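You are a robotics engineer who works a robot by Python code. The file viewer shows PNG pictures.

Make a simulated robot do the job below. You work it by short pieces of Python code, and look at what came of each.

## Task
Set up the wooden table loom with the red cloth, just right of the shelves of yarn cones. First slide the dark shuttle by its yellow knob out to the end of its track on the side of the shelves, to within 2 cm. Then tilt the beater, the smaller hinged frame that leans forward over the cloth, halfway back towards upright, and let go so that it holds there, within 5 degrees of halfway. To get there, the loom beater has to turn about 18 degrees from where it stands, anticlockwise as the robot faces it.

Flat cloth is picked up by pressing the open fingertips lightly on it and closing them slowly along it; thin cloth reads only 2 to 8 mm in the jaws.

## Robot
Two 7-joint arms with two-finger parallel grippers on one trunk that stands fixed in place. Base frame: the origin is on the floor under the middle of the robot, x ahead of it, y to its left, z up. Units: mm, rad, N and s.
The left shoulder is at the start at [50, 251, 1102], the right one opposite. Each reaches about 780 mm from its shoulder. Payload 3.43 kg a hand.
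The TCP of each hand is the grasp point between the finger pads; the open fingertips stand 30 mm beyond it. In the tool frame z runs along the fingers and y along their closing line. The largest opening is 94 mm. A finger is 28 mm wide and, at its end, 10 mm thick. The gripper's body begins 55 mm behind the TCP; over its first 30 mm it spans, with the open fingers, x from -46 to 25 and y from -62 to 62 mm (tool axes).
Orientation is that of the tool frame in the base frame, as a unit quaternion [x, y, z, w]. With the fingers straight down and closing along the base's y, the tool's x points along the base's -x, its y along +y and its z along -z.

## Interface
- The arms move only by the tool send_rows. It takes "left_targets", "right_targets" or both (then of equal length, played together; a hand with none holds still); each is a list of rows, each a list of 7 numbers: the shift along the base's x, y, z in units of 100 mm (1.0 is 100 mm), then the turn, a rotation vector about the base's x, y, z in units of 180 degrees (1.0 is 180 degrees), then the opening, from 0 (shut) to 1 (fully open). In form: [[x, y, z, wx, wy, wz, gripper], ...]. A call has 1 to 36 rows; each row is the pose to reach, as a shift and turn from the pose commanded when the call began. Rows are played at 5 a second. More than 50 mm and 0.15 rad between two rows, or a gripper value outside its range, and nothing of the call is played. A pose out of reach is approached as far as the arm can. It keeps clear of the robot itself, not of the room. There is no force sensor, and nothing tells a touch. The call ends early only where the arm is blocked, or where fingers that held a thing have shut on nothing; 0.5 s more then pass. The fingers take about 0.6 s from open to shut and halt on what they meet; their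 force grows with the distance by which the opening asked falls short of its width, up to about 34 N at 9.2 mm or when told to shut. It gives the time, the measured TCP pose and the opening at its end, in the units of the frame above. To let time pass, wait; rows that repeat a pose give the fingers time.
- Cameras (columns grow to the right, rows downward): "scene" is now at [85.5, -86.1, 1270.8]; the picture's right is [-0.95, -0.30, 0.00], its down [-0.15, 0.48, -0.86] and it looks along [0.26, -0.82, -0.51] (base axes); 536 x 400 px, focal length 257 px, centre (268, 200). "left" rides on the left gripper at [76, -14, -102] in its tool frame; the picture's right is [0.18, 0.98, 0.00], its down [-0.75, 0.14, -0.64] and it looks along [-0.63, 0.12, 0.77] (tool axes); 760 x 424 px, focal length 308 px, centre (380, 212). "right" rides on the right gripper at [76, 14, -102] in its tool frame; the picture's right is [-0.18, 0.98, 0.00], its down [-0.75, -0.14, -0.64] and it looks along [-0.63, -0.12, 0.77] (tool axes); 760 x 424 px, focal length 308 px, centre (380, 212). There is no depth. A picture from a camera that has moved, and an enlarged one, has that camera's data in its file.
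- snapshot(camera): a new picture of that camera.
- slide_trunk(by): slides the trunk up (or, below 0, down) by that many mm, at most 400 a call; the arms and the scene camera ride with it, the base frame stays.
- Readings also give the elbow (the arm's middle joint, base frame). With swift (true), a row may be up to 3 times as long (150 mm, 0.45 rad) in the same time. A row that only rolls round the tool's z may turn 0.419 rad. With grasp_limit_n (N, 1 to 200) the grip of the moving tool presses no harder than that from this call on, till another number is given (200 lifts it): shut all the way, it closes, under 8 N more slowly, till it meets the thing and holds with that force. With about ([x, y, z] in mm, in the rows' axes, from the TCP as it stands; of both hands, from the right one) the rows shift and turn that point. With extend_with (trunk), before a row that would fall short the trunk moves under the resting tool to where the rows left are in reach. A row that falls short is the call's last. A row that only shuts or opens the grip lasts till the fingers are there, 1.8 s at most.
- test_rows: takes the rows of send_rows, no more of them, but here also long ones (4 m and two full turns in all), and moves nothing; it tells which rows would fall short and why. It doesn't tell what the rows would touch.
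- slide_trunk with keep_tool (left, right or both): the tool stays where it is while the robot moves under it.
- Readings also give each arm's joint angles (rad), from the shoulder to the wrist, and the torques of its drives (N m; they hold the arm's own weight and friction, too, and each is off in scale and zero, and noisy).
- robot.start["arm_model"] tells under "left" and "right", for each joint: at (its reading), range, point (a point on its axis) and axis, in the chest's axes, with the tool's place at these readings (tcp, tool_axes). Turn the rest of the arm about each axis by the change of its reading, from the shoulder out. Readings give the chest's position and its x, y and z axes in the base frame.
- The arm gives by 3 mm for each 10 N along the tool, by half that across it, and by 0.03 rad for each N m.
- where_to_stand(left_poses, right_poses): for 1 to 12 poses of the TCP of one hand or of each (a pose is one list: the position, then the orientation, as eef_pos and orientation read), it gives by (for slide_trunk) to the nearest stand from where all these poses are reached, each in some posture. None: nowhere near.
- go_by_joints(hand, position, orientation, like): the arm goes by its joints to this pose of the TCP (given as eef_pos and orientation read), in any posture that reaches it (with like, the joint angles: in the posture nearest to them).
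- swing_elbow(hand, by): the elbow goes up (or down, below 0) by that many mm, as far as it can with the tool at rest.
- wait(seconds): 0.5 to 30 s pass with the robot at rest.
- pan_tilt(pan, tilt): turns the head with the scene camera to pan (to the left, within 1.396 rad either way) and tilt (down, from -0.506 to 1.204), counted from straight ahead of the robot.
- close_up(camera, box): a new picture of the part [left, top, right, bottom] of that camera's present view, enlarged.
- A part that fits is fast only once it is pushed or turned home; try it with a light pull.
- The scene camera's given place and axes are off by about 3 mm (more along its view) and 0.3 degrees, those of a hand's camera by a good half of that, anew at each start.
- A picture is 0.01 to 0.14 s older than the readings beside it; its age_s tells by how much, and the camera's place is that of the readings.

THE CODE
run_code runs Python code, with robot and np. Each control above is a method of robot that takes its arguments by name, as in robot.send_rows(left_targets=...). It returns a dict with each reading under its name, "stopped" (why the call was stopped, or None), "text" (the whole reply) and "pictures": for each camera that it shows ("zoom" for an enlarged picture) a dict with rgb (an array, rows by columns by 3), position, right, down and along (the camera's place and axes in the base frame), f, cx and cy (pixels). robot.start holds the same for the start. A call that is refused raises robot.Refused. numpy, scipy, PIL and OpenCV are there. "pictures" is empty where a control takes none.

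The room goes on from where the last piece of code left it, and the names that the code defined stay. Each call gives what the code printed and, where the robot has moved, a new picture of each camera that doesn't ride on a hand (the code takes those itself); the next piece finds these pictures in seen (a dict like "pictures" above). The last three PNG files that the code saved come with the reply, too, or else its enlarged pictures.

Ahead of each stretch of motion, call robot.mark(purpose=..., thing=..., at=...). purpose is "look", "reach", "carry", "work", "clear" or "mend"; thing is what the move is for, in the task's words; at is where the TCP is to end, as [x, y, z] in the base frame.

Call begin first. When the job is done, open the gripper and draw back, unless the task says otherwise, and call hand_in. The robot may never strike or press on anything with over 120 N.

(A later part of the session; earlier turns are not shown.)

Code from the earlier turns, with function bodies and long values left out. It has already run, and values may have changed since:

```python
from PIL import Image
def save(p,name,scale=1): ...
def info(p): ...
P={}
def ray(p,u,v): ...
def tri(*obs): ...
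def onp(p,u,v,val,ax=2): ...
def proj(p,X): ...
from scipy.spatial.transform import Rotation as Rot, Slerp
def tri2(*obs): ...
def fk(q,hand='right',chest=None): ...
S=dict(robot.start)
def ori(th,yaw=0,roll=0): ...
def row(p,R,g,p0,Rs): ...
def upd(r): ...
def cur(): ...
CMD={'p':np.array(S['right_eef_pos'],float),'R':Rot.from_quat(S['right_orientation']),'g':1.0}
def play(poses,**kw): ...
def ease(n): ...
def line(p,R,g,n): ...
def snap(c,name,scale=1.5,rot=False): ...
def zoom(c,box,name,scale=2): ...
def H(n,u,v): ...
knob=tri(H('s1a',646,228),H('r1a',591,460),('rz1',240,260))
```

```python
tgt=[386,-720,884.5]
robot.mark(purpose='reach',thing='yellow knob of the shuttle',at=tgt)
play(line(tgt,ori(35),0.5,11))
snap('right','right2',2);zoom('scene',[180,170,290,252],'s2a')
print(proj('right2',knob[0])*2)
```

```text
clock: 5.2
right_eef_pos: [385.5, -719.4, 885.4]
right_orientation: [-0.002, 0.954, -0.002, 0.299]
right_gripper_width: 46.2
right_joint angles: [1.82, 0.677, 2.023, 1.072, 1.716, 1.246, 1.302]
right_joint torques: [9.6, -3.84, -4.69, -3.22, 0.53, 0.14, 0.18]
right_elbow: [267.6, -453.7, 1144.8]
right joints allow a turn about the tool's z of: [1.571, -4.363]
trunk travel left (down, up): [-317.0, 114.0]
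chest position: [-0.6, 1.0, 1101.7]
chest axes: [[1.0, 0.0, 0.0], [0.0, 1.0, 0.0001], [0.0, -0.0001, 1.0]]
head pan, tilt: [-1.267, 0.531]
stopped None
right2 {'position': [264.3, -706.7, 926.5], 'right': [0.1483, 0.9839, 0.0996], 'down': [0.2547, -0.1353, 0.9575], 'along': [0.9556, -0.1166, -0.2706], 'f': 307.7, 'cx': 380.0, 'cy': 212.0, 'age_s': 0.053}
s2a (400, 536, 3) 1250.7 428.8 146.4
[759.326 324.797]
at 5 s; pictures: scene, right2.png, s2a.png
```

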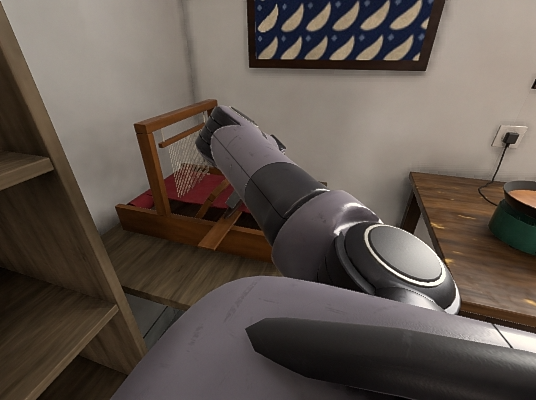

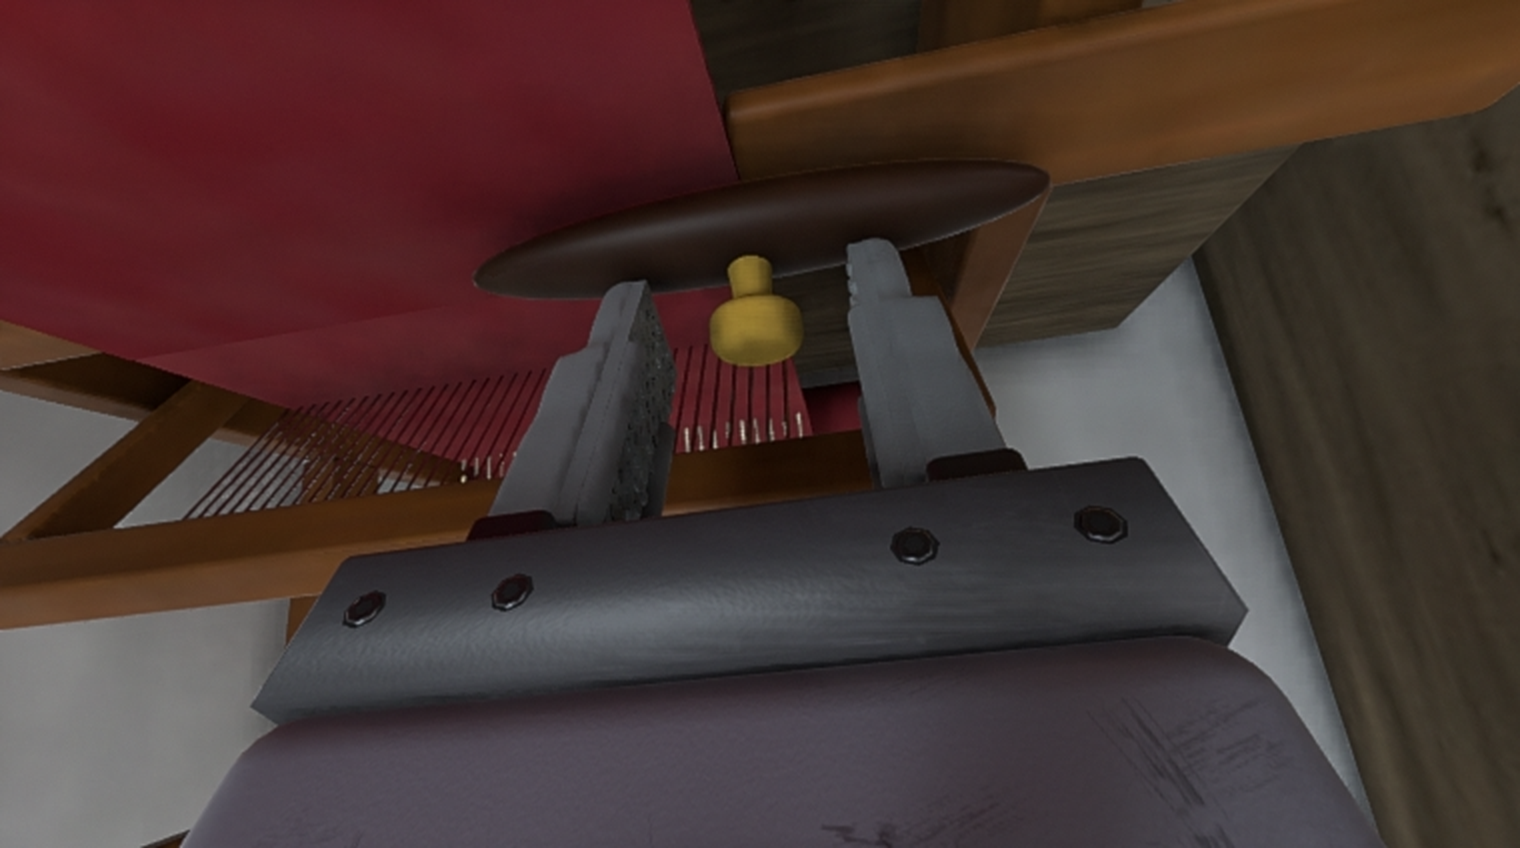

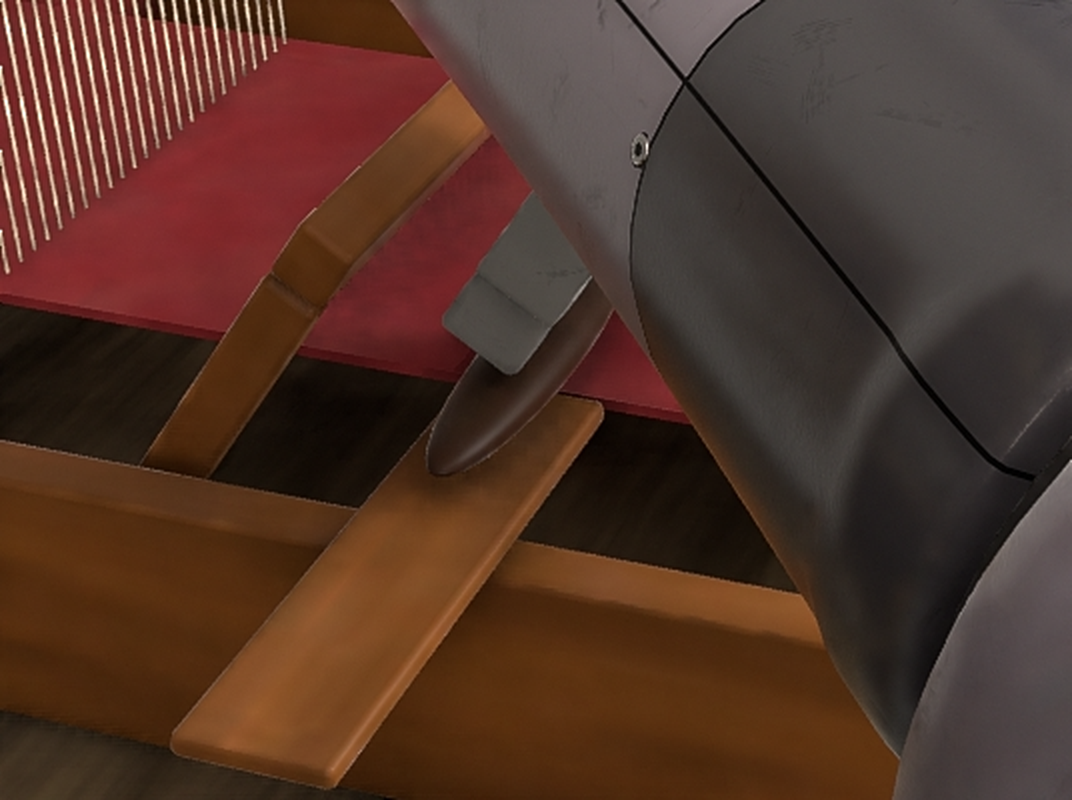

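```python
robot.mark(purpose='reach',thing='yellow knob of the shuttle',at=[386,-720,884.5])
play([(CMD['p'],CMD['R'],0.0)],grasp_limit_n=20)
snap('right','right3',2)
if 17<S['right_gripper_width']<26:
    robot.mark(purpose='work',thing='dark shuttle, by its yellow knob',at=[386.3,-605,884.5])
    play(line([386.3,-620,884.5],CMD['R'],0.0,11))
    snap('right','right4',2);zoom('scene',[180,180,290,262],'s4a')
```

```text
clock: 6.8
right_eef_pos: [385.8, -719.3, 885.5]
right_orientation: [-0.002, 0.954, -0.002, 0.299]
right_gripper_width: 21.1
right_joint angles: [1.822, 0.675, 2.023, 1.072, 1.716, 1.246, 1.302]
right_joint torques: [9.59, -3.54, -4.68, -3.0, 0.54, 0.16, 0.14]
right_elbow: [264.1, -451.8, 1146.6]
right joints allow a turn about the tool's z of: [1.571, -4.363]
trunk travel left (down, up): [-317.0, 114.0]
chest position: [-0.6, 1.0, 1101.7]
chest axes: [[1.0, 0.0, 0.0], [0.0, 1.0, 0.0], [0.0, 0.0, 1.0]]
head pan, tilt: [-1.267, 0.531]
stopped None
right3 {'position': [264.5, -706.6, 926.5], 'right': [0.1483, 0.9839, 0.0996], 'down': [0.2545, -0.1353, 0.9575], 'along': [0.9556, -0.1167, -0.2705], 'f': 307.7, 'cx': 380.0, 'cy': 212.0, 'age_s': 0.028}
clock: 9.3
right_eef_pos: [385.3, -619.7, 886.1]
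right_orientation: [-0.001, 0.954, -0.001, 0.3]
right_gripper_width: 21.1
right_joint angles: [1.951, 0.374, 2.046, 1.599, 1.812, 1.194, 1.07]
right_joint torques: [9.4, -2.62, -4.79, -2.12, -0.22, 0.48, 0.16]
right_elbow: [303.0, -377.6, 1193.7]
right joints allow a turn about the tool's z of: [1.92, -4.712]
trunk travel left (down, up): [-317.0, 114.0]
chest position: [-0.7, 1.3, 1101.7]
chest axes: [[1.0, 0.0, 0.0001], [0.0, 1.0, -0.0003], [-0.0001, 0.0003, 1.0]]
head pan, tilt: [-1.267, 0.531]
stopped None
right4 {'position': [263.7, -607.3, 925.5], 'right': [0.1509, 0.9832, 0.1021], 'down': [0.2504, -0.1379, 0.9583], 'along': [0.9563, -0.119, -0.267], 'f': 307.7, 'cx': 380.0, 'cy': 212.0, 'age_s': 0.039}
s4a (400, 536, 3) 1250.7 428.8 97.7
at 9 s; pictures: scene, right3.png, right4.png, s4a.png
```

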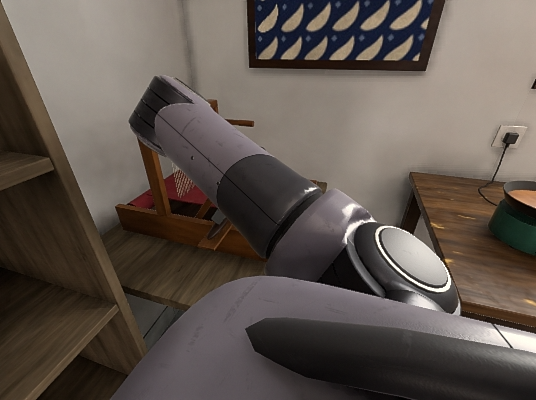

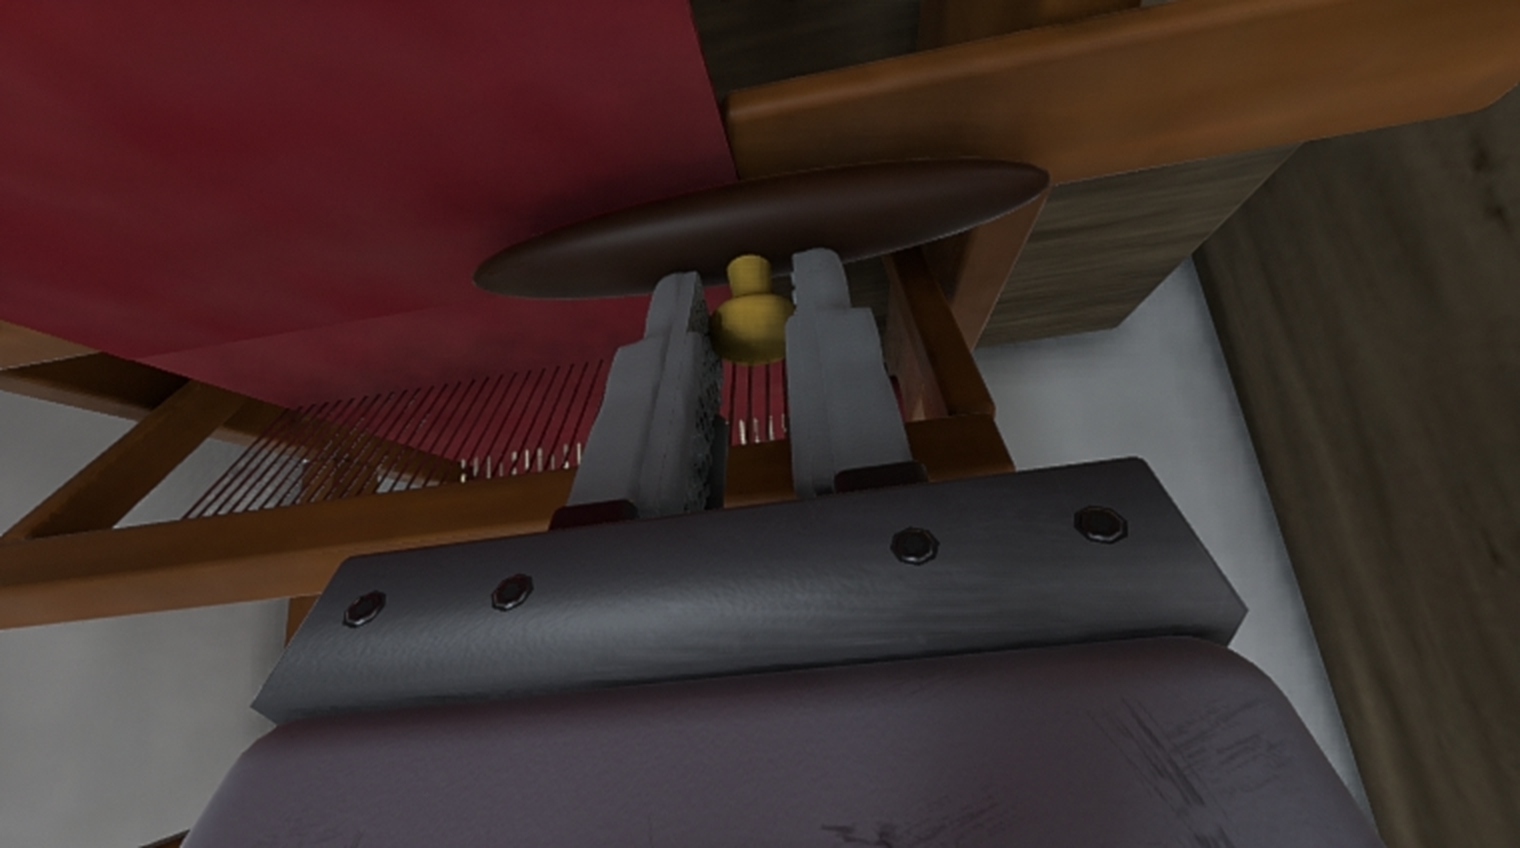

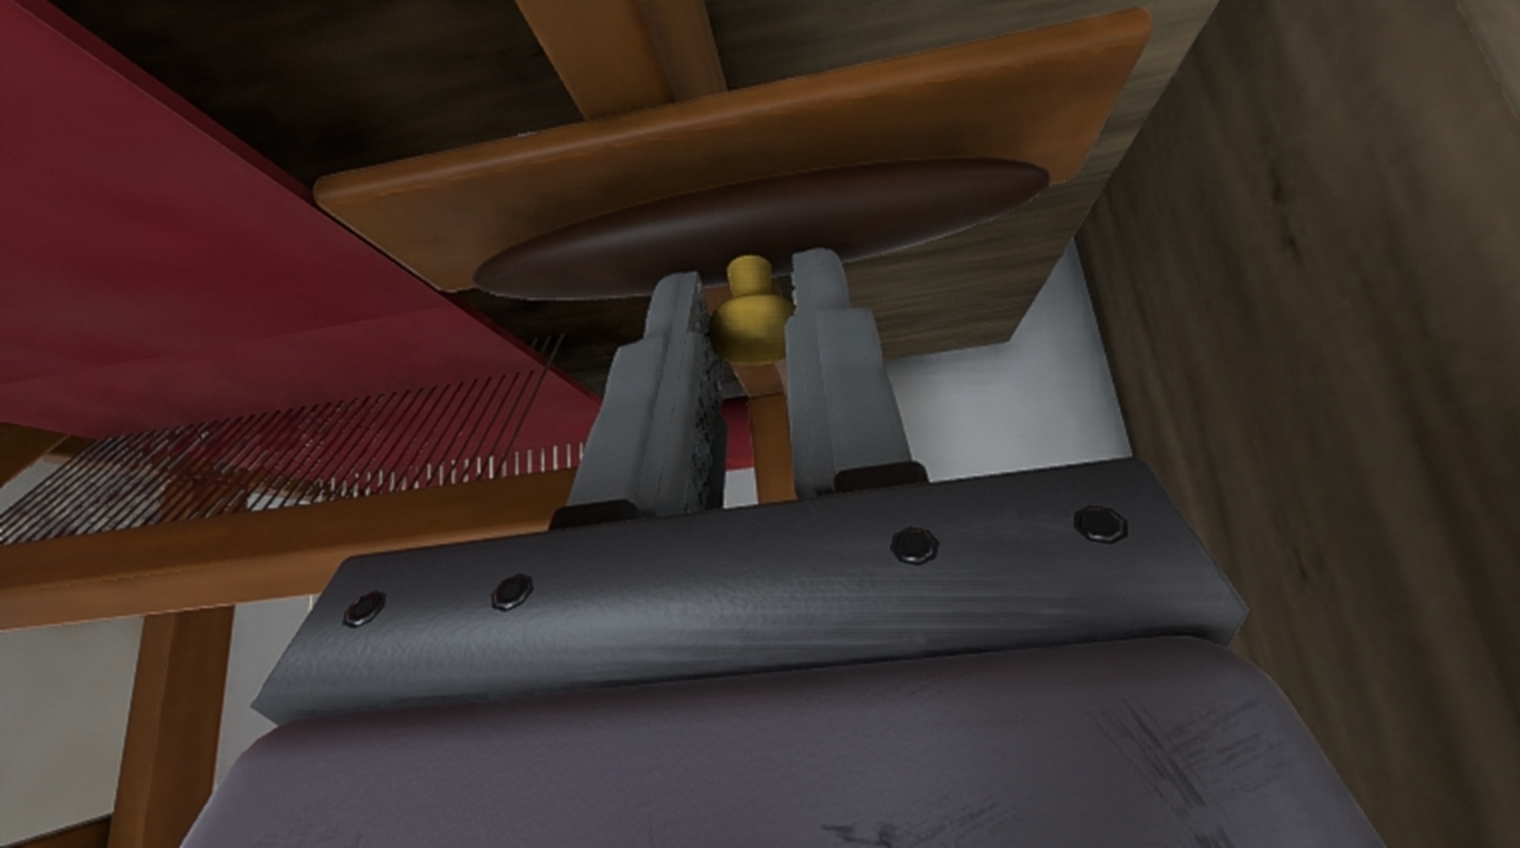

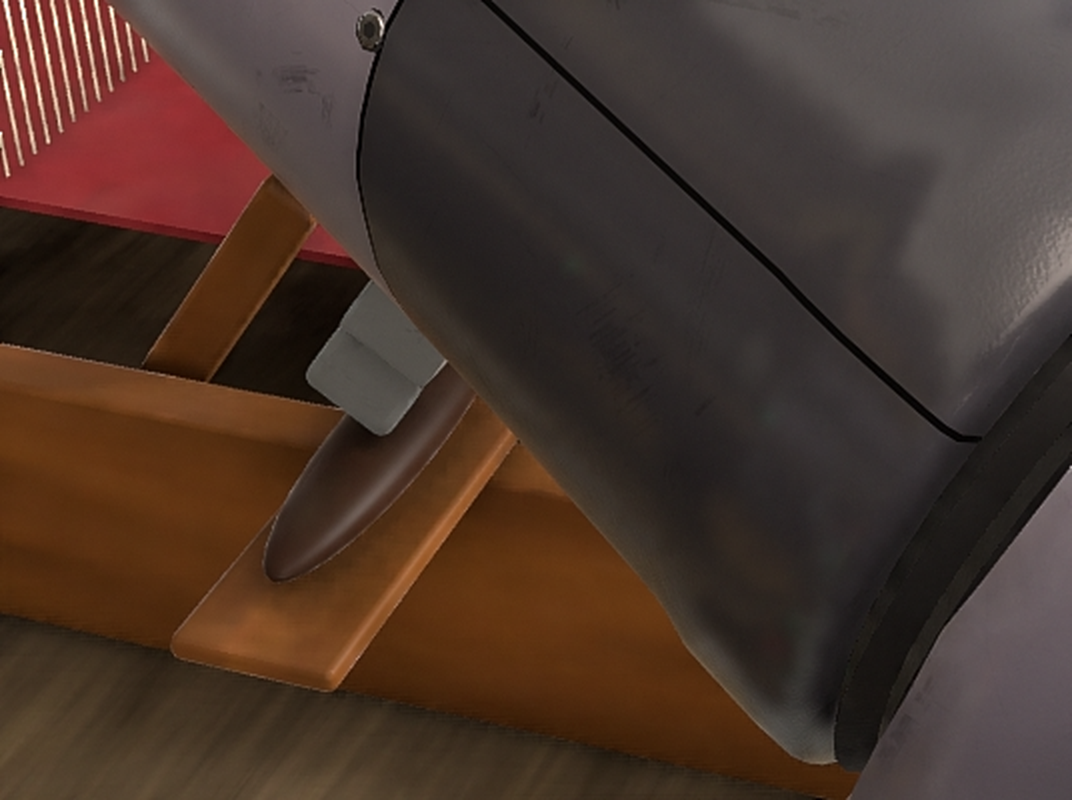

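```python
def jac(q):
    J=np.zeros((3,7));p=fk(q)[0]
    for i in range(7):
        d=np.array(q,float);d[i]+=1e-4;J[:,i]=(fk(d)[0]-p)/1e-4/1000
    return J
t0=np.array(S['right_joint torques']);lag0=CMD['p'][1]-S['right_eef_pos'][1]
for y in (-613,-607,-601):
    r=play(line([386.3,y,884.5],CMD['R'],0.0,2))
    F=np.linalg.lstsq(jac(S['right_joint angles']).T,np.array(S['right_joint torques'])-t0,rcond=None)[0]
    lag=y-S['right_eef_pos'][1]-lag0
    print('>>>',y,'lag',lag,'F',F)
    if lag>1.3 or abs(F[1])>8 or r['stopped']: break
snap('right','right5',2);zoom('scene',[180,180,290,262],'s5a')
```

```text
clock: 10.1
right_eef_pos: [385.4, -619.2, 885.9]
right_orientation: [0.001, 0.954, -0.007, 0.3]
right_gripper_width: 21.1
right_joint angles: [1.955, 0.361, 2.046, 1.618, 1.826, 1.182, 1.059]
right_joint torques: [9.08, -6.25, -0.61, 0.7, -1.76, 2.82, 0.14]
right_elbow: [308.2, -373.2, 1194.1]
right joints allow a turn about the tool's z of: [1.92, -4.712]
trunk travel left (down, up): [-317.0, 114.0]
chest position: [0.1, -0.7, 1101.9]
chest axes: [[1.0, 0.0, -0.0002], [0.0, 1.0, 0.0013], [0.0002, -0.0013, 1.0]]
head pan, tilt: [-1.267, 0.531]
stopped None
>>> -613 lag 6.5 F [-3.698 17.926  1.895]
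right5 {'position': [264.4, -603.8, 924.9], 'right': [0.1576, 0.9834, 0.0904], 'down': [0.25, -0.1283, 0.9597], 'along': [0.9554, -0.1286, -0.266], 'f': 307.7, 'cx': 380.0, 'cy': 212.0, 'age_s': 0.043}
s5a (400, 536, 3) 1250.7 428.8 97.7
at 10 s; pictures: scene, right5.png, s5a.png
```

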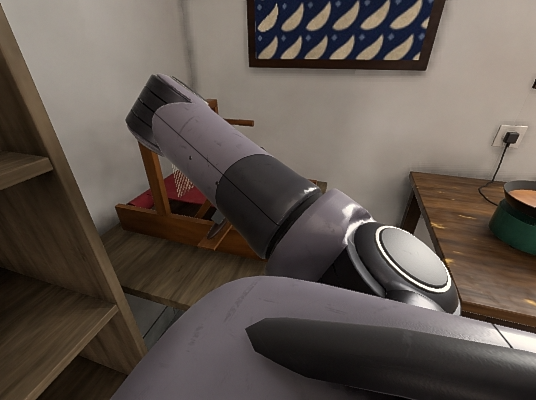

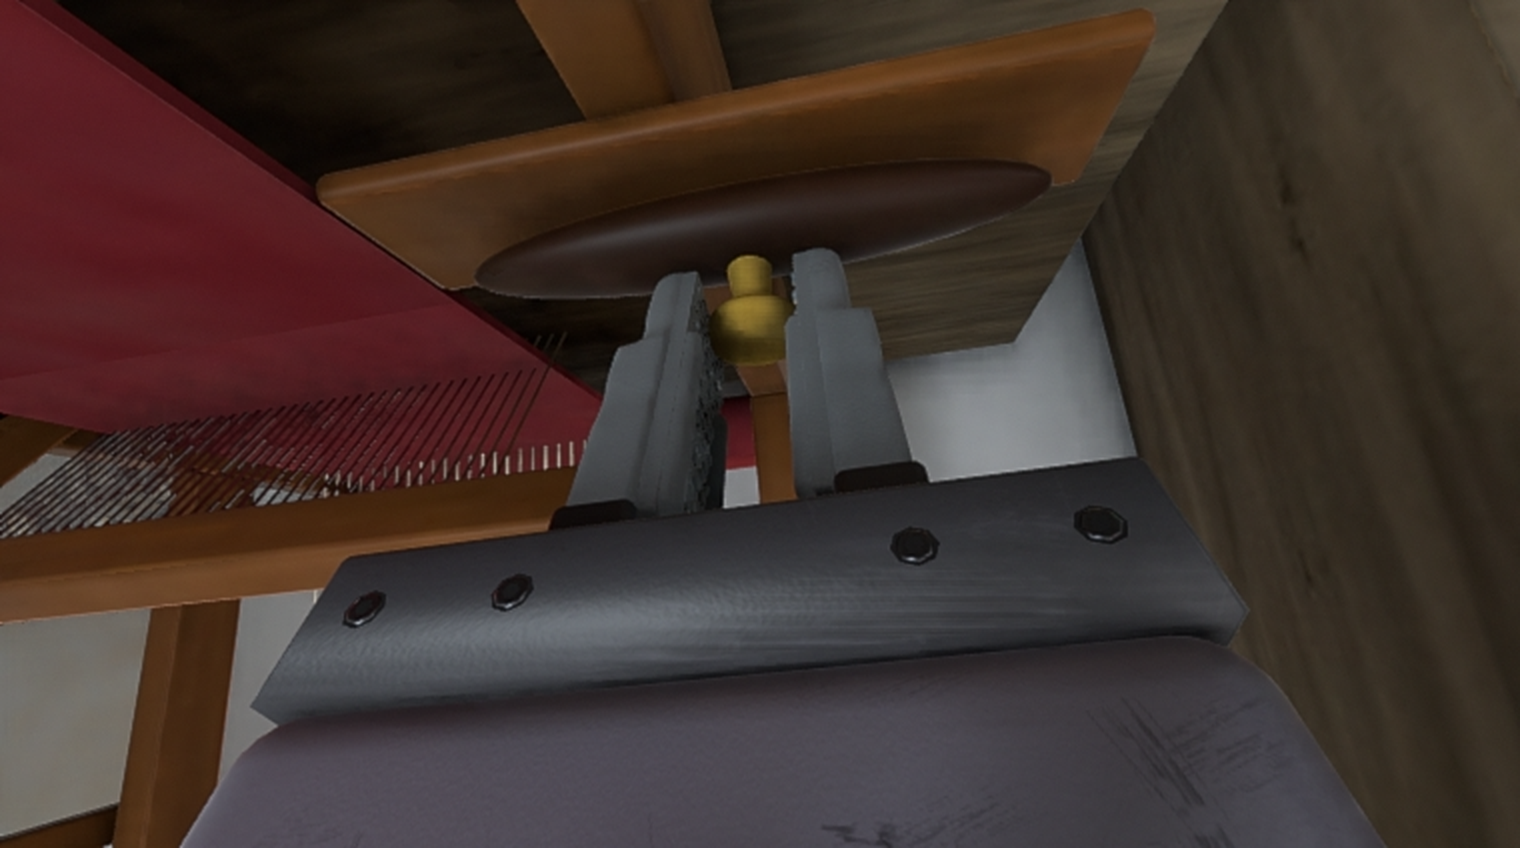

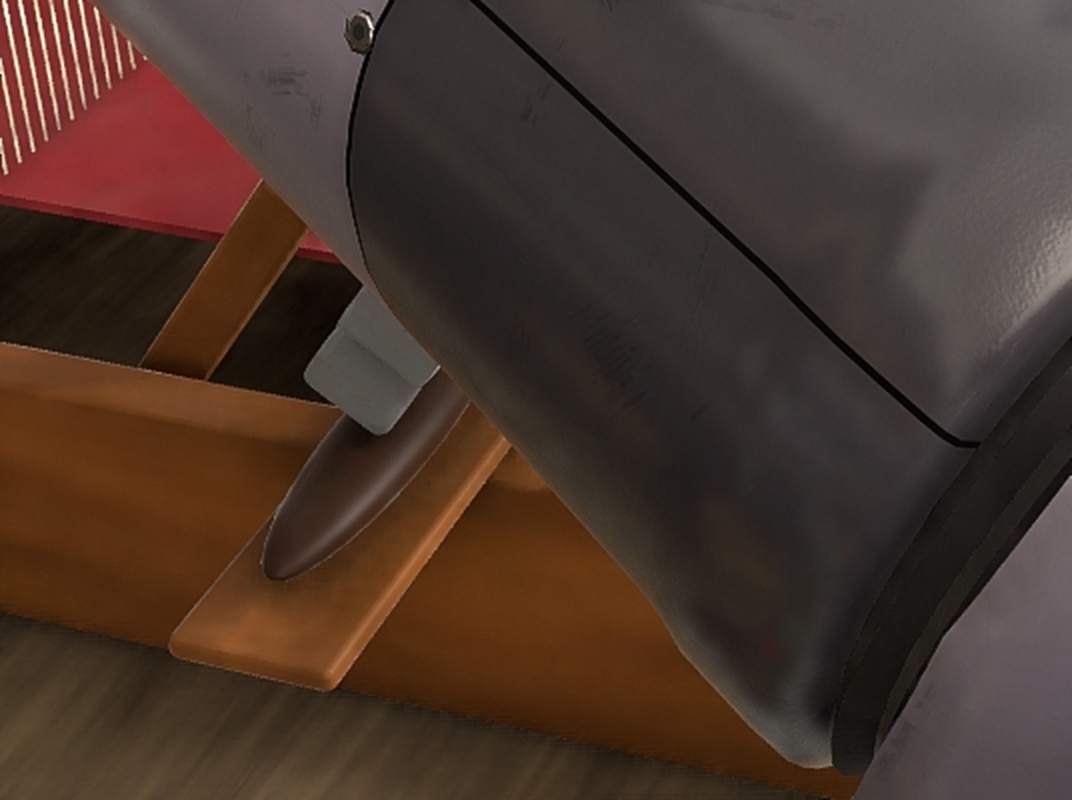

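```python
def up(th): return np.array([-np.sin(np.radians(th)),0,np.cos(np.radians(th))])
bar0=np.array([438.3,-695,897.3])
a=np.array([386.3,-619.5,884.5]);pre=bar0+68*up(35)
robot.mark(purpose='clear',thing='yellow knob of the shuttle',at=a.tolist())
play([((CMD['p']+a)/2,CMD['R'],0.55),(a,CMD['R'],0.55),(a,CMD['R'],0.55)])
assert S['right_gripper_width']>40
c1=a+75*up(35);c2=pre+np.array([0,25,0])+25*up(35)
n=18;poses=[]
w=np.array([0,0,0,0,.3,.7,1,1,1,1,1,1,1,1,1,1,.7,.3]);w=np.cumsum(w)/w.sum()
for i in range(n):
    t=(i+1)/n;s=0.5*t+0.5*(0.5-0.5*np.cos(np.pi*t))
    p=(1-s)**3*a+3*(1-s)**2*s*c1+3*(1-s)*s*s*c2+s**3*pre
    poses.append((p,ori(35,0,-90*w[i]),0.55))
print([np.round(p[0]).tolist() for p in poses])
tr=robot.test_rows(right_targets=[[float(x) for x in row(p,R,g,CMD['p'],CMD['R'])] for p,R,g in poses])['text'];print(tr)
if 'every row' in tr:
    robot.mark(purpose='reach',thing='top bar of the beater',at=(bar0+8*up(35)).tolist())
    play(poses)
    snap('right','right6',2);zoom('scene',[180,170,290,252],'s6a')
```

```text
clock: 11.0
right_eef_pos: [385.2, -619.3, 884.4]
right_orientation: [0.0, 0.955, 0.0, 0.297]
right_gripper_width: 52.0
right_joint angles: [1.95, 0.372, 2.046, 1.599, 1.808, 1.196, 1.075]
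right_joint torques: [9.9, -3.22, -5.12, -3.05, 0.35, 0.38, 0.19]
right_elbow: [305.3, -376.2, 1195.2]
right joints allow a turn about the tool's z of: [1.92, -4.712]
trunk travel left (down, up): [-317.0, 114.0]
chest position: [-0.3, 0.2, 1100.9]
chest axes: [[1.0, 0.0, 0.0], [0.0, 1.0, 0.0], [0.0, 0.0, 1.0]]
head pan, tilt: [-1.267, 0.531]
stopped None
[[382.0, -620.0, 890.0], [378.0, -620.0, 897.0], [375.0, -621.0, 905.0], [371.0, -623.0, 913.0], [369.0, -626.0, 921.0], [367.0, -631.0, 929.0], [368.0, -636.0, 937.0], [369.0, -641.0, 944.0], [371.0, -648.0, 949.0], [375.0, -655.0, 954.0], [378.0, -662.0, 957.0], [383.0, -669.0, 959.0], [387.0, -675.0, 960.0], [390.0, -680.0, 959.0], [393.0, -685.0, 958.0], [396.0, -689.0, 957.0], [398.0, -693.0, 955.0], [399.0, -695.0, 953.0]]
every row is in reach
clock: 14.9
right_eef_pos: [398.0, -694.3, 951.3]
right_orientation: [0.675, -0.674, 0.212, -0.213]
right_gripper_width: 52.0
right_joint angles: [1.932, 0.522, 1.854, 1.218, 1.723, 1.353, -0.216]
right_joint torques: [9.92, -3.93, -5.3, -2.95, 0.52, 0.07, 0.08]
right_elbow: [284.8, -415.9, 1183.9]
right joints allow a turn about the tool's z of: [3.142, -2.793]
trunk travel left (down, up): [-317.0, 114.0]
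chest position: [-0.3, 0.1, 1101.0]
chest axes: [[1.0, 0.0, 0.0], [0.0, 1.0, 0.0001], [0.0, -0.0001, 1.0]]
head pan, tilt: [-1.267, 0.531]
stopped None
right6 {'position': [326.8, -770.5, 1028.4], 'right': [-0.8055, 0.1842, -0.5633], 'down': [-0.2525, 0.7532, 0.6073], 'along': [0.5361, 0.6314, -0.5602], 'f': 307.7, 'cx': 380.0, 'cy': 212.0, 'age_s': 0.033}
s6a (400, 536, 3) 1250.7 428.8 146.4
at 15 s; pictures: scene, right6.png, s6a.png
```

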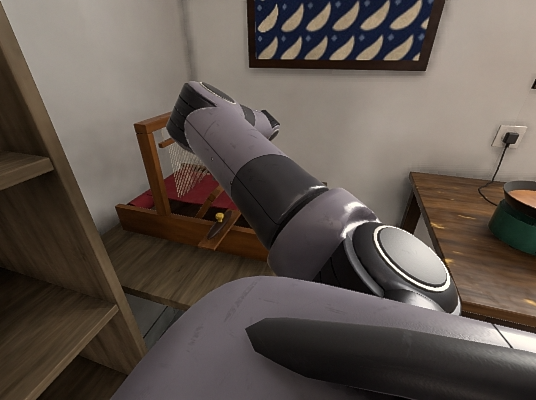

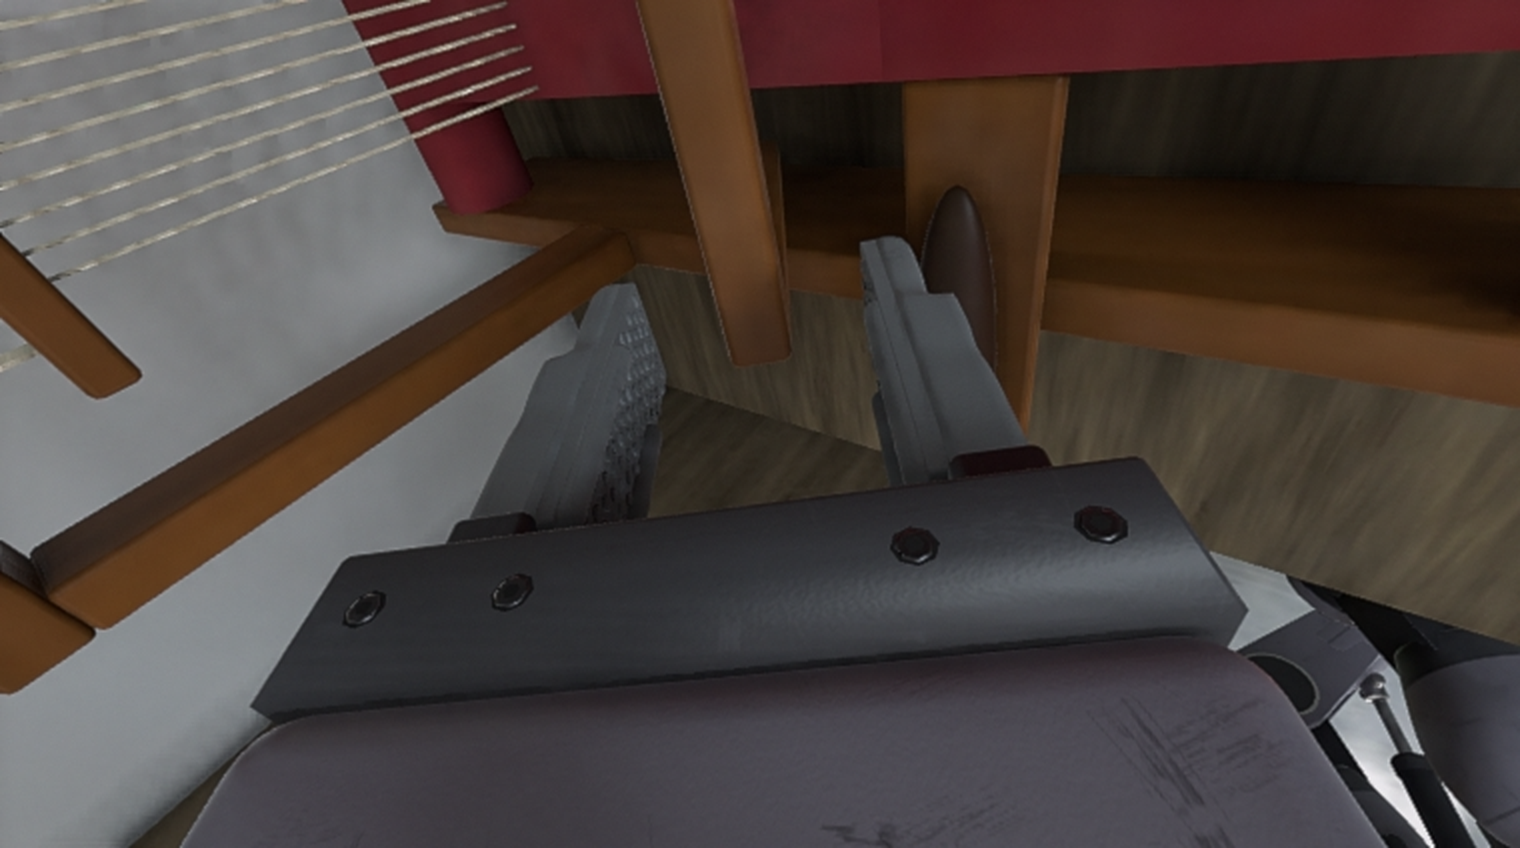

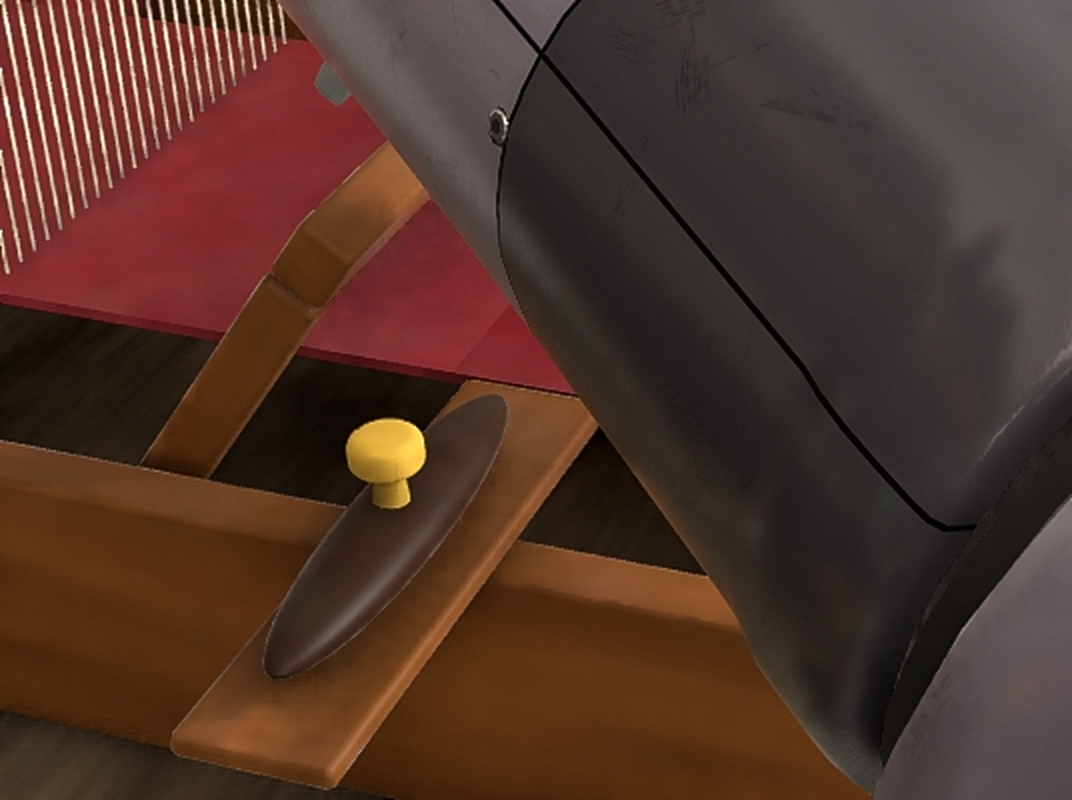

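```python
p=zoom('right',[325,45,452,116],'r6a')
g=(np.clip(p['rgb']/255.*2.6,0,1)**0.8*255).astype('uint8');Image.fromarray(g).resize((1520,848),Image.LANCZOS).save('r6a.png')
p=zoom('right',[260,60,510,200],'r6b')
g=(np.clip(p['rgb']/255.*1.6,0,1)**0.8*255).astype('uint8');Image.fromarray(g).resize((1520,848),Image.LANCZOS).save('r6b.png')
print('knob now',onp(*H('s6a',386,451),865.3))
for y in (-670,-674,-678): print(onp(*H('right6',778,147),y,1))
print('side bottom inner',onp(*H('right6',850,168),-651,1),onp(*H('right6',1200,180),-651,1))
```

```text
r6a (424, 760, 3) 1837.3 329.2 997.3
r6b (424, 760, 3) 931.8 364.9 460.3
knob now [ 395.69  -618.843  865.3  ]
[ 538.151 -670.     741.5  ]
[ 529.739 -674.     752.919]
[ 521.327 -678.     764.337]
side bottom inner [ 508.063 -651.     718.333] [ 342.313 -651.     718.695]
at 15 s; pictures: r6a.png, r6b.png
```

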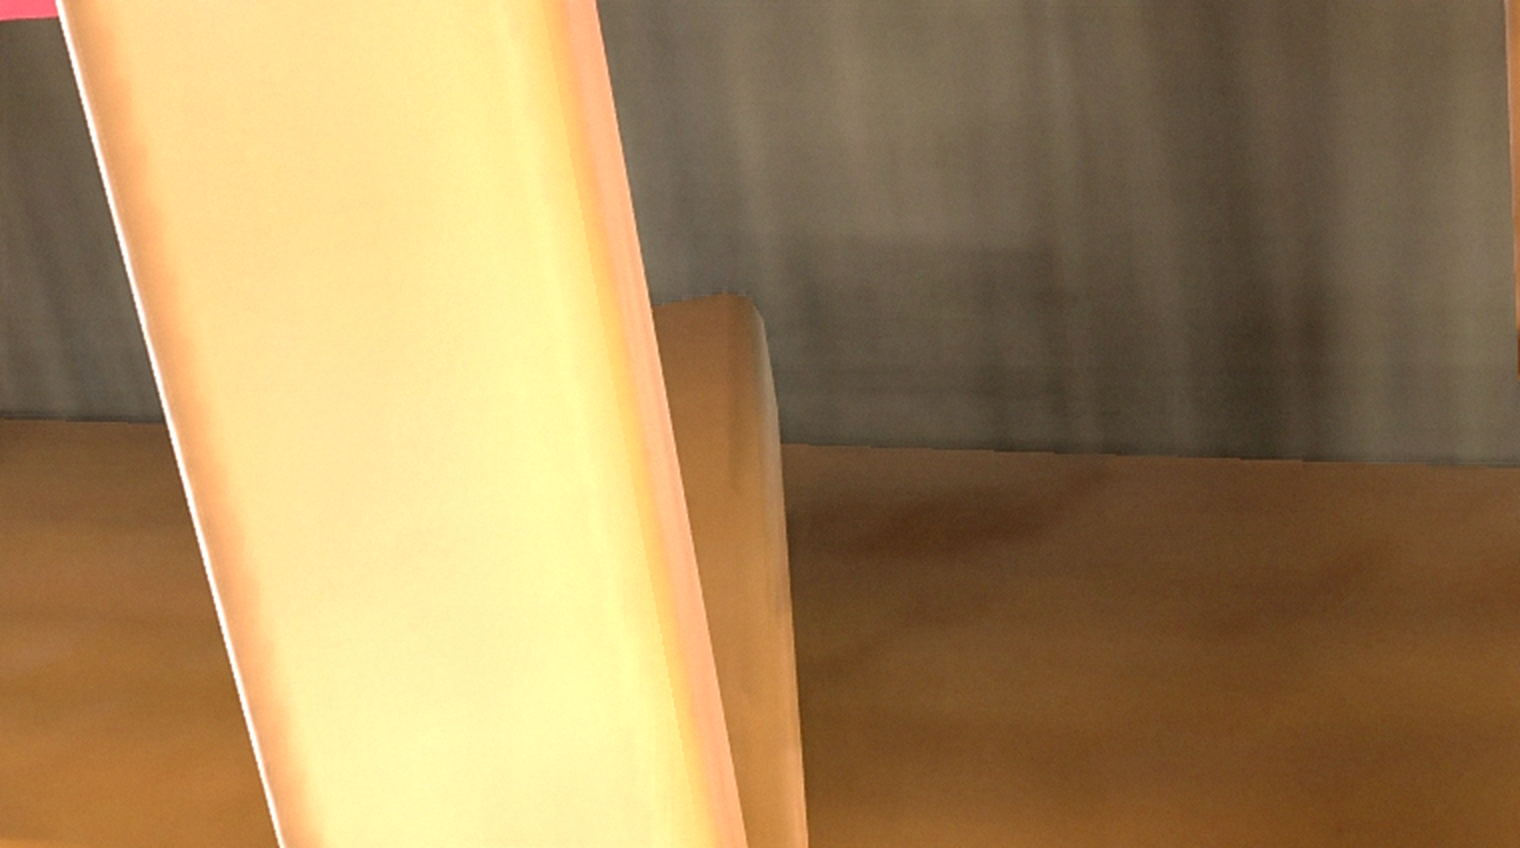

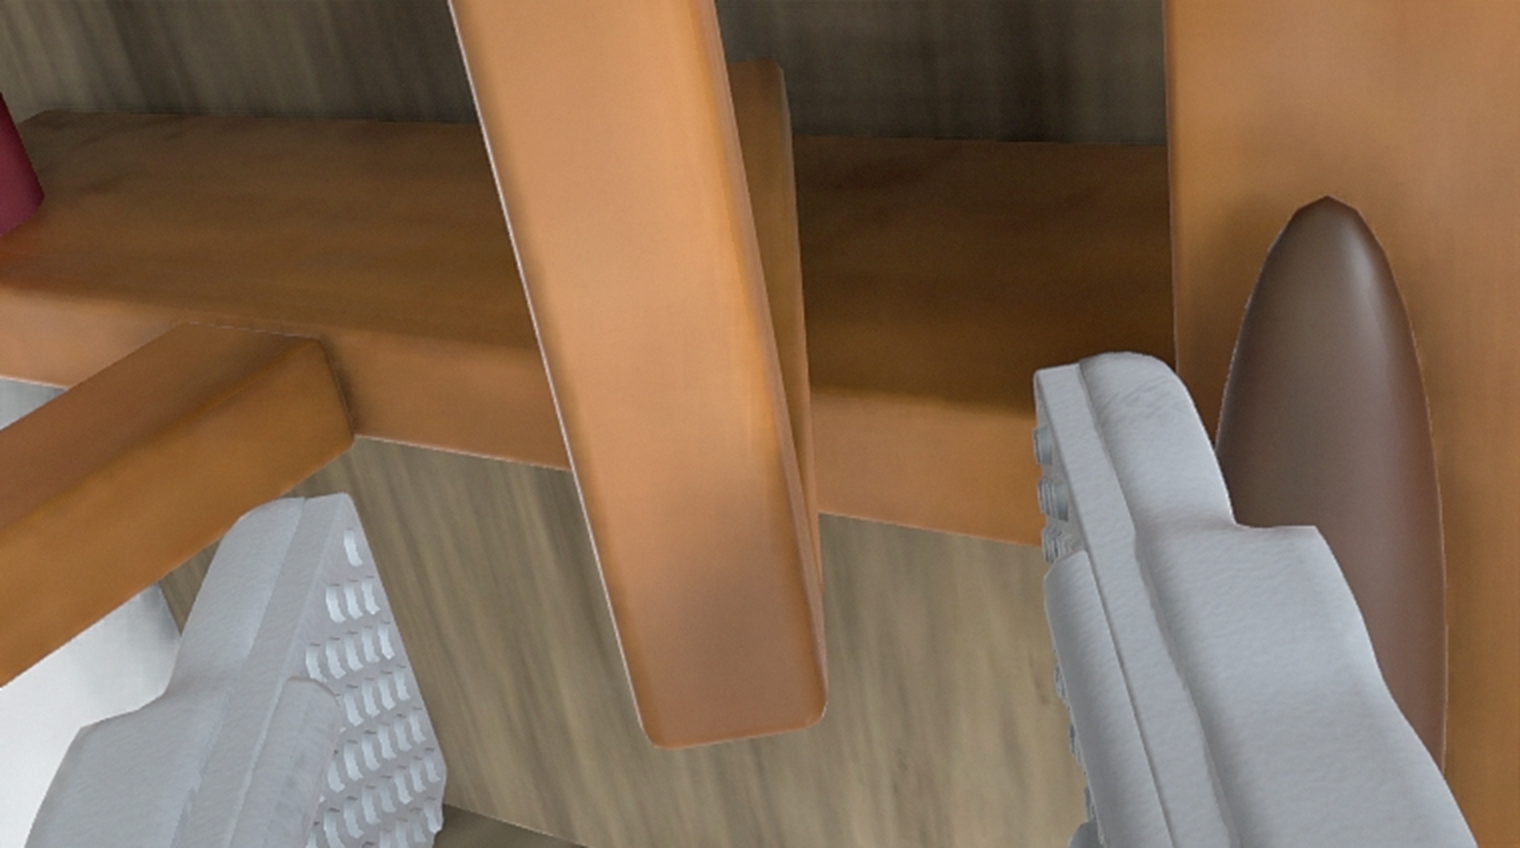

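```python
def onplane(p,u,v,pt,n):
    o,d=ray(P[p],u,v);return o+d*((pt-o)@n)/(d@n)
def nrm(th): return np.array([np.cos(np.radians(th)),0,np.sin(np.radians(th))])
tb=tri(H('s1a',369,151),H('r1a',1039,811),H('r6b',648,752));tf=tri(H('s1a',430,203),H('r1a',1035,703),H('r6b',829,724));print(tb,tf)
fp=bar0-10*nrm(35)
for nme,pts in [('r1a',[(835,318),(935,645),(912,290),(1020,625)]),('r1b',[(676,202),(420,572)]),('right3',[(888,262),(945,412),(922,250),(993,402)])]:
    print(nme,[onplane(*H(nme,u,v),fp,nrm(35)) for u,v in pts])
for y in (-671,-672,-673,-674): 
    f=onp(*H('r6a',752,291),y,1);h=f+10*nrm(35);d=(tb[0]+tf[0])/2-h
    print(y,f,'foot centre',h,'len to top',np.hypot(d[0],d[2]),'lean',np.degrees(np.arctan2(-d[0],d[2])))
def lean(nme,a,b,y):
    A=onp(*H(nme,*a),y,1);B=onp(*H(nme,*b),y,1);return np.degrees(np.arctan2(A[0]-B[0],B[2]-A[2]))
print(lean('r1b',(676,202),(420,572),-996),lean('r1b',(777,270),(610,545),-984),lean('r6b',(790,120),(822,590),-660))
```

```text
(array([ 441.503, -661.713,  911.784]), [1.2, 1.1, 1.9]) (array([ 426.256, -661.464,  900.356]), [1.5, 0.4, 1.8])
r1a [array([ 507.449, -674.929,  781.111]), array([ 435.546, -673.453,  883.799]), array([ 510.558, -659.202,  776.67 ]), array([ 436.202, -660.058,  882.862])]
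r1b [array([ 511.541, -997.368,  775.267]), array([ 437.536, -997.297,  880.956])]
right3 [array([ 492.957, -675.898,  801.807]), array([ 437.132, -675.079,  881.534]), array([ 496.203, -661.258,  797.172]), array([ 437.999, -661.496,  880.295])]
-671 [ 546.21  -671.     731.492] foot centre [ 554.402 -671.     737.227] len to top 207.4453703291911 lean 35.519741963343925
-672 [ 544.005 -672.     734.476] foot centre [ 552.197 -672.     740.211] len to top 203.73550995736116 lean 35.50255017257739
-673 [ 541.8  -673.    737.46] foot centre [ 549.992 -673.     743.195] len to top 200.0256686086506 lean 35.48472067383842
-674 [ 539.595 -674.     740.444] foot centre [ 547.786 -674.     746.179] len to top 196.31584736151672 lean 35.4662173177864
34.980553646742365 35.035535473841314 34.76885187784529
at 15 s; pictures: none, as the robot has not moved
```

```python
bar0=np.array([438.9,-692,897.4]);L=183;hinge=bar0-L*up(35)
def bori(th): return ori(th,0,-90)*Rot.from_euler('y',15,degrees=True)
def bpos(th,h=6): return hinge+(L+h)*up(th)
down=line(bpos(35),bori(35),0.5,7)
test=down+[(bpos(t),bori(t),0.5) for t in (30,25,20,17.4,15)]+[(bpos(17.4,90),bori(17.4),0.5)]
tr=robot.test_rows(right_targets=[[float(x) for x in row(p,R,g,CMD['p'],CMD['R'])] for p,R,g in test])['text'];print(tr)
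if 'every row' in tr:
    robot.mark(purpose='reach',thing='top bar of the beater',at=bpos(35).tolist())
    play(down+[(bpos(35),bori(35),0.0)],grasp_limit_n=20)
    snap('right','right7',2);zoom('scene',[160,160,270,242],'s7a')
```

```text
every row is in reach
clock: 18.0
right_eef_pos: [436.5, -691.3, 903.7]
right_orientation: [-0.641, 0.696, -0.3, 0.123]
right_gripper_width: 24.9
right_joint angles: [1.805, 0.36, 1.958, 1.337, 1.946, 1.007, -0.276]
right_joint torques: [9.72, -0.64, -5.75, -1.58, -0.07, -0.25, 0.1]
right_elbow: [319.4, -376.9, 1156.2]
right joints allow a turn about the tool's z of: [3.316, -3.316]
trunk travel left (down, up): [-317.0, 114.0]
chest position: [-0.1, 0.3, 1101.0]
chest axes: [[1.0, 0.0, -0.0002], [0.0, 1.0, -0.0002], [0.0002, 0.0002, 1.0]]
head pan, tilt: [-1.267, 0.531]
stopped None
right7 {'position': [355.9, -739.9, 993.5], 'right': [-0.777, 0.1777, -0.6039], 'down': [-0.1265, 0.8957, 0.4263], 'along': [0.6167, 0.4076, -0.6735], 'f': 307.7, 'cx': 380.0, 'cy': 212.0, 'age_s': 0.047}
s7a (400, 536, 3) 1250.7 526.3 195.1
at 18 s; pictures: scene, right7.png, s7a.png
```

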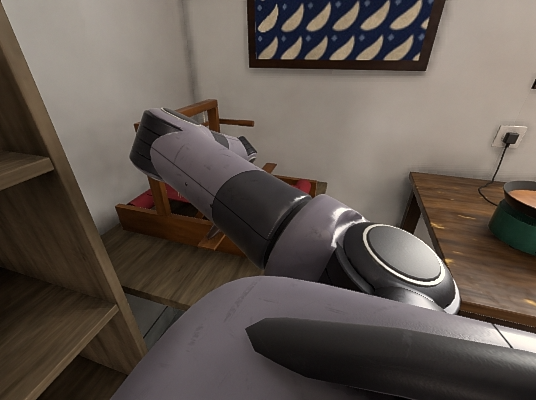

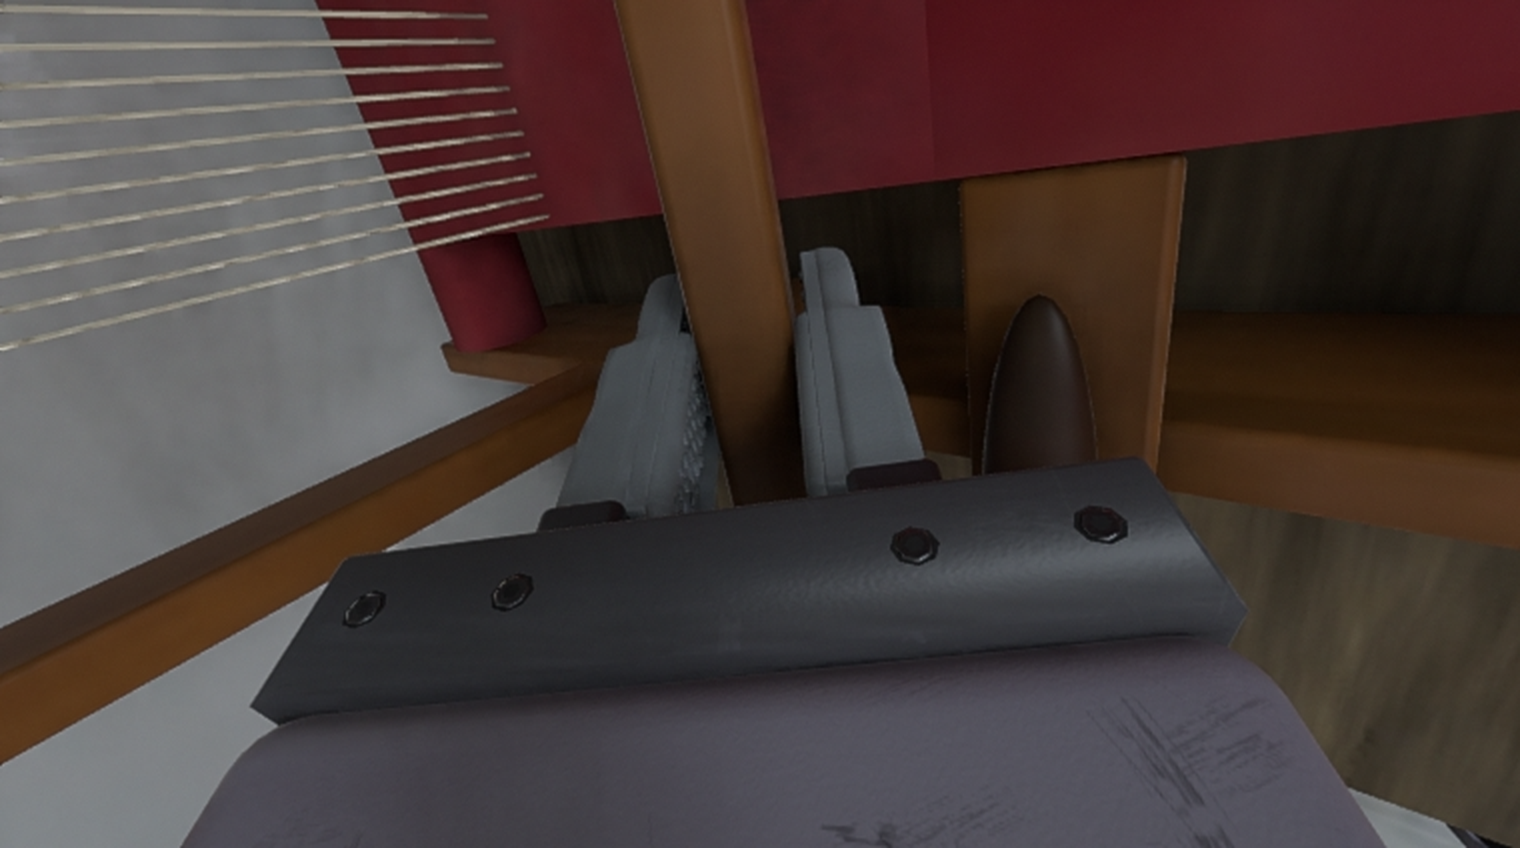

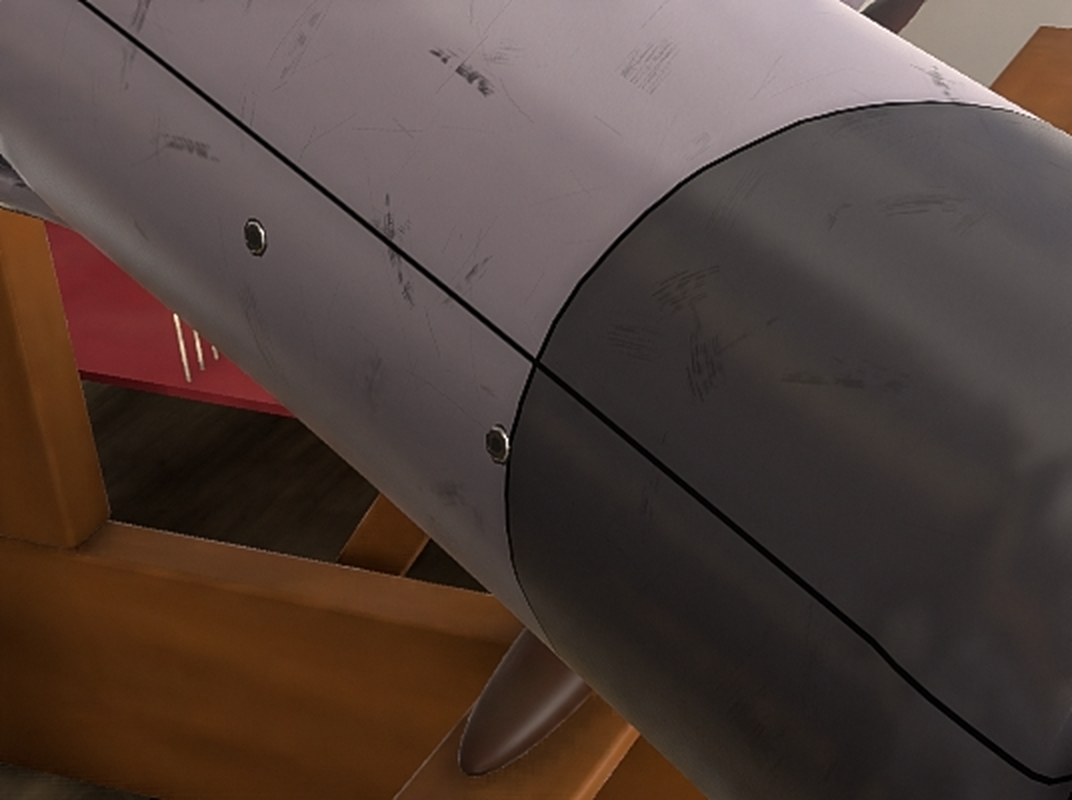

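```python
r=robot.snapshot(camera='right');print(r['text']);print({k:v for k,v in r.items() if k not in('pictures','text')})
print((cur()[1]*CMD['R'].inv()).as_rotvec(),cur()[0]-CMD['p'])
p=zoom('right',[260,110,510,260],'r7b')
g=(np.clip(p['rgb']/255.*1.8,0,1)**0.8*255).astype('uint8');Image.fromarray(g).resize((1520,848),Image.LANCZOS).save('r7b.png')
```

```text
taken
{'stopped': None, 'taken': ''}
[-0.002 -0.002  0.001] [1.041 0.7   1.385]
r7b (424, 760, 3) 869.7 365.9 288.3
at 18 s; pictures: r7b.png
```

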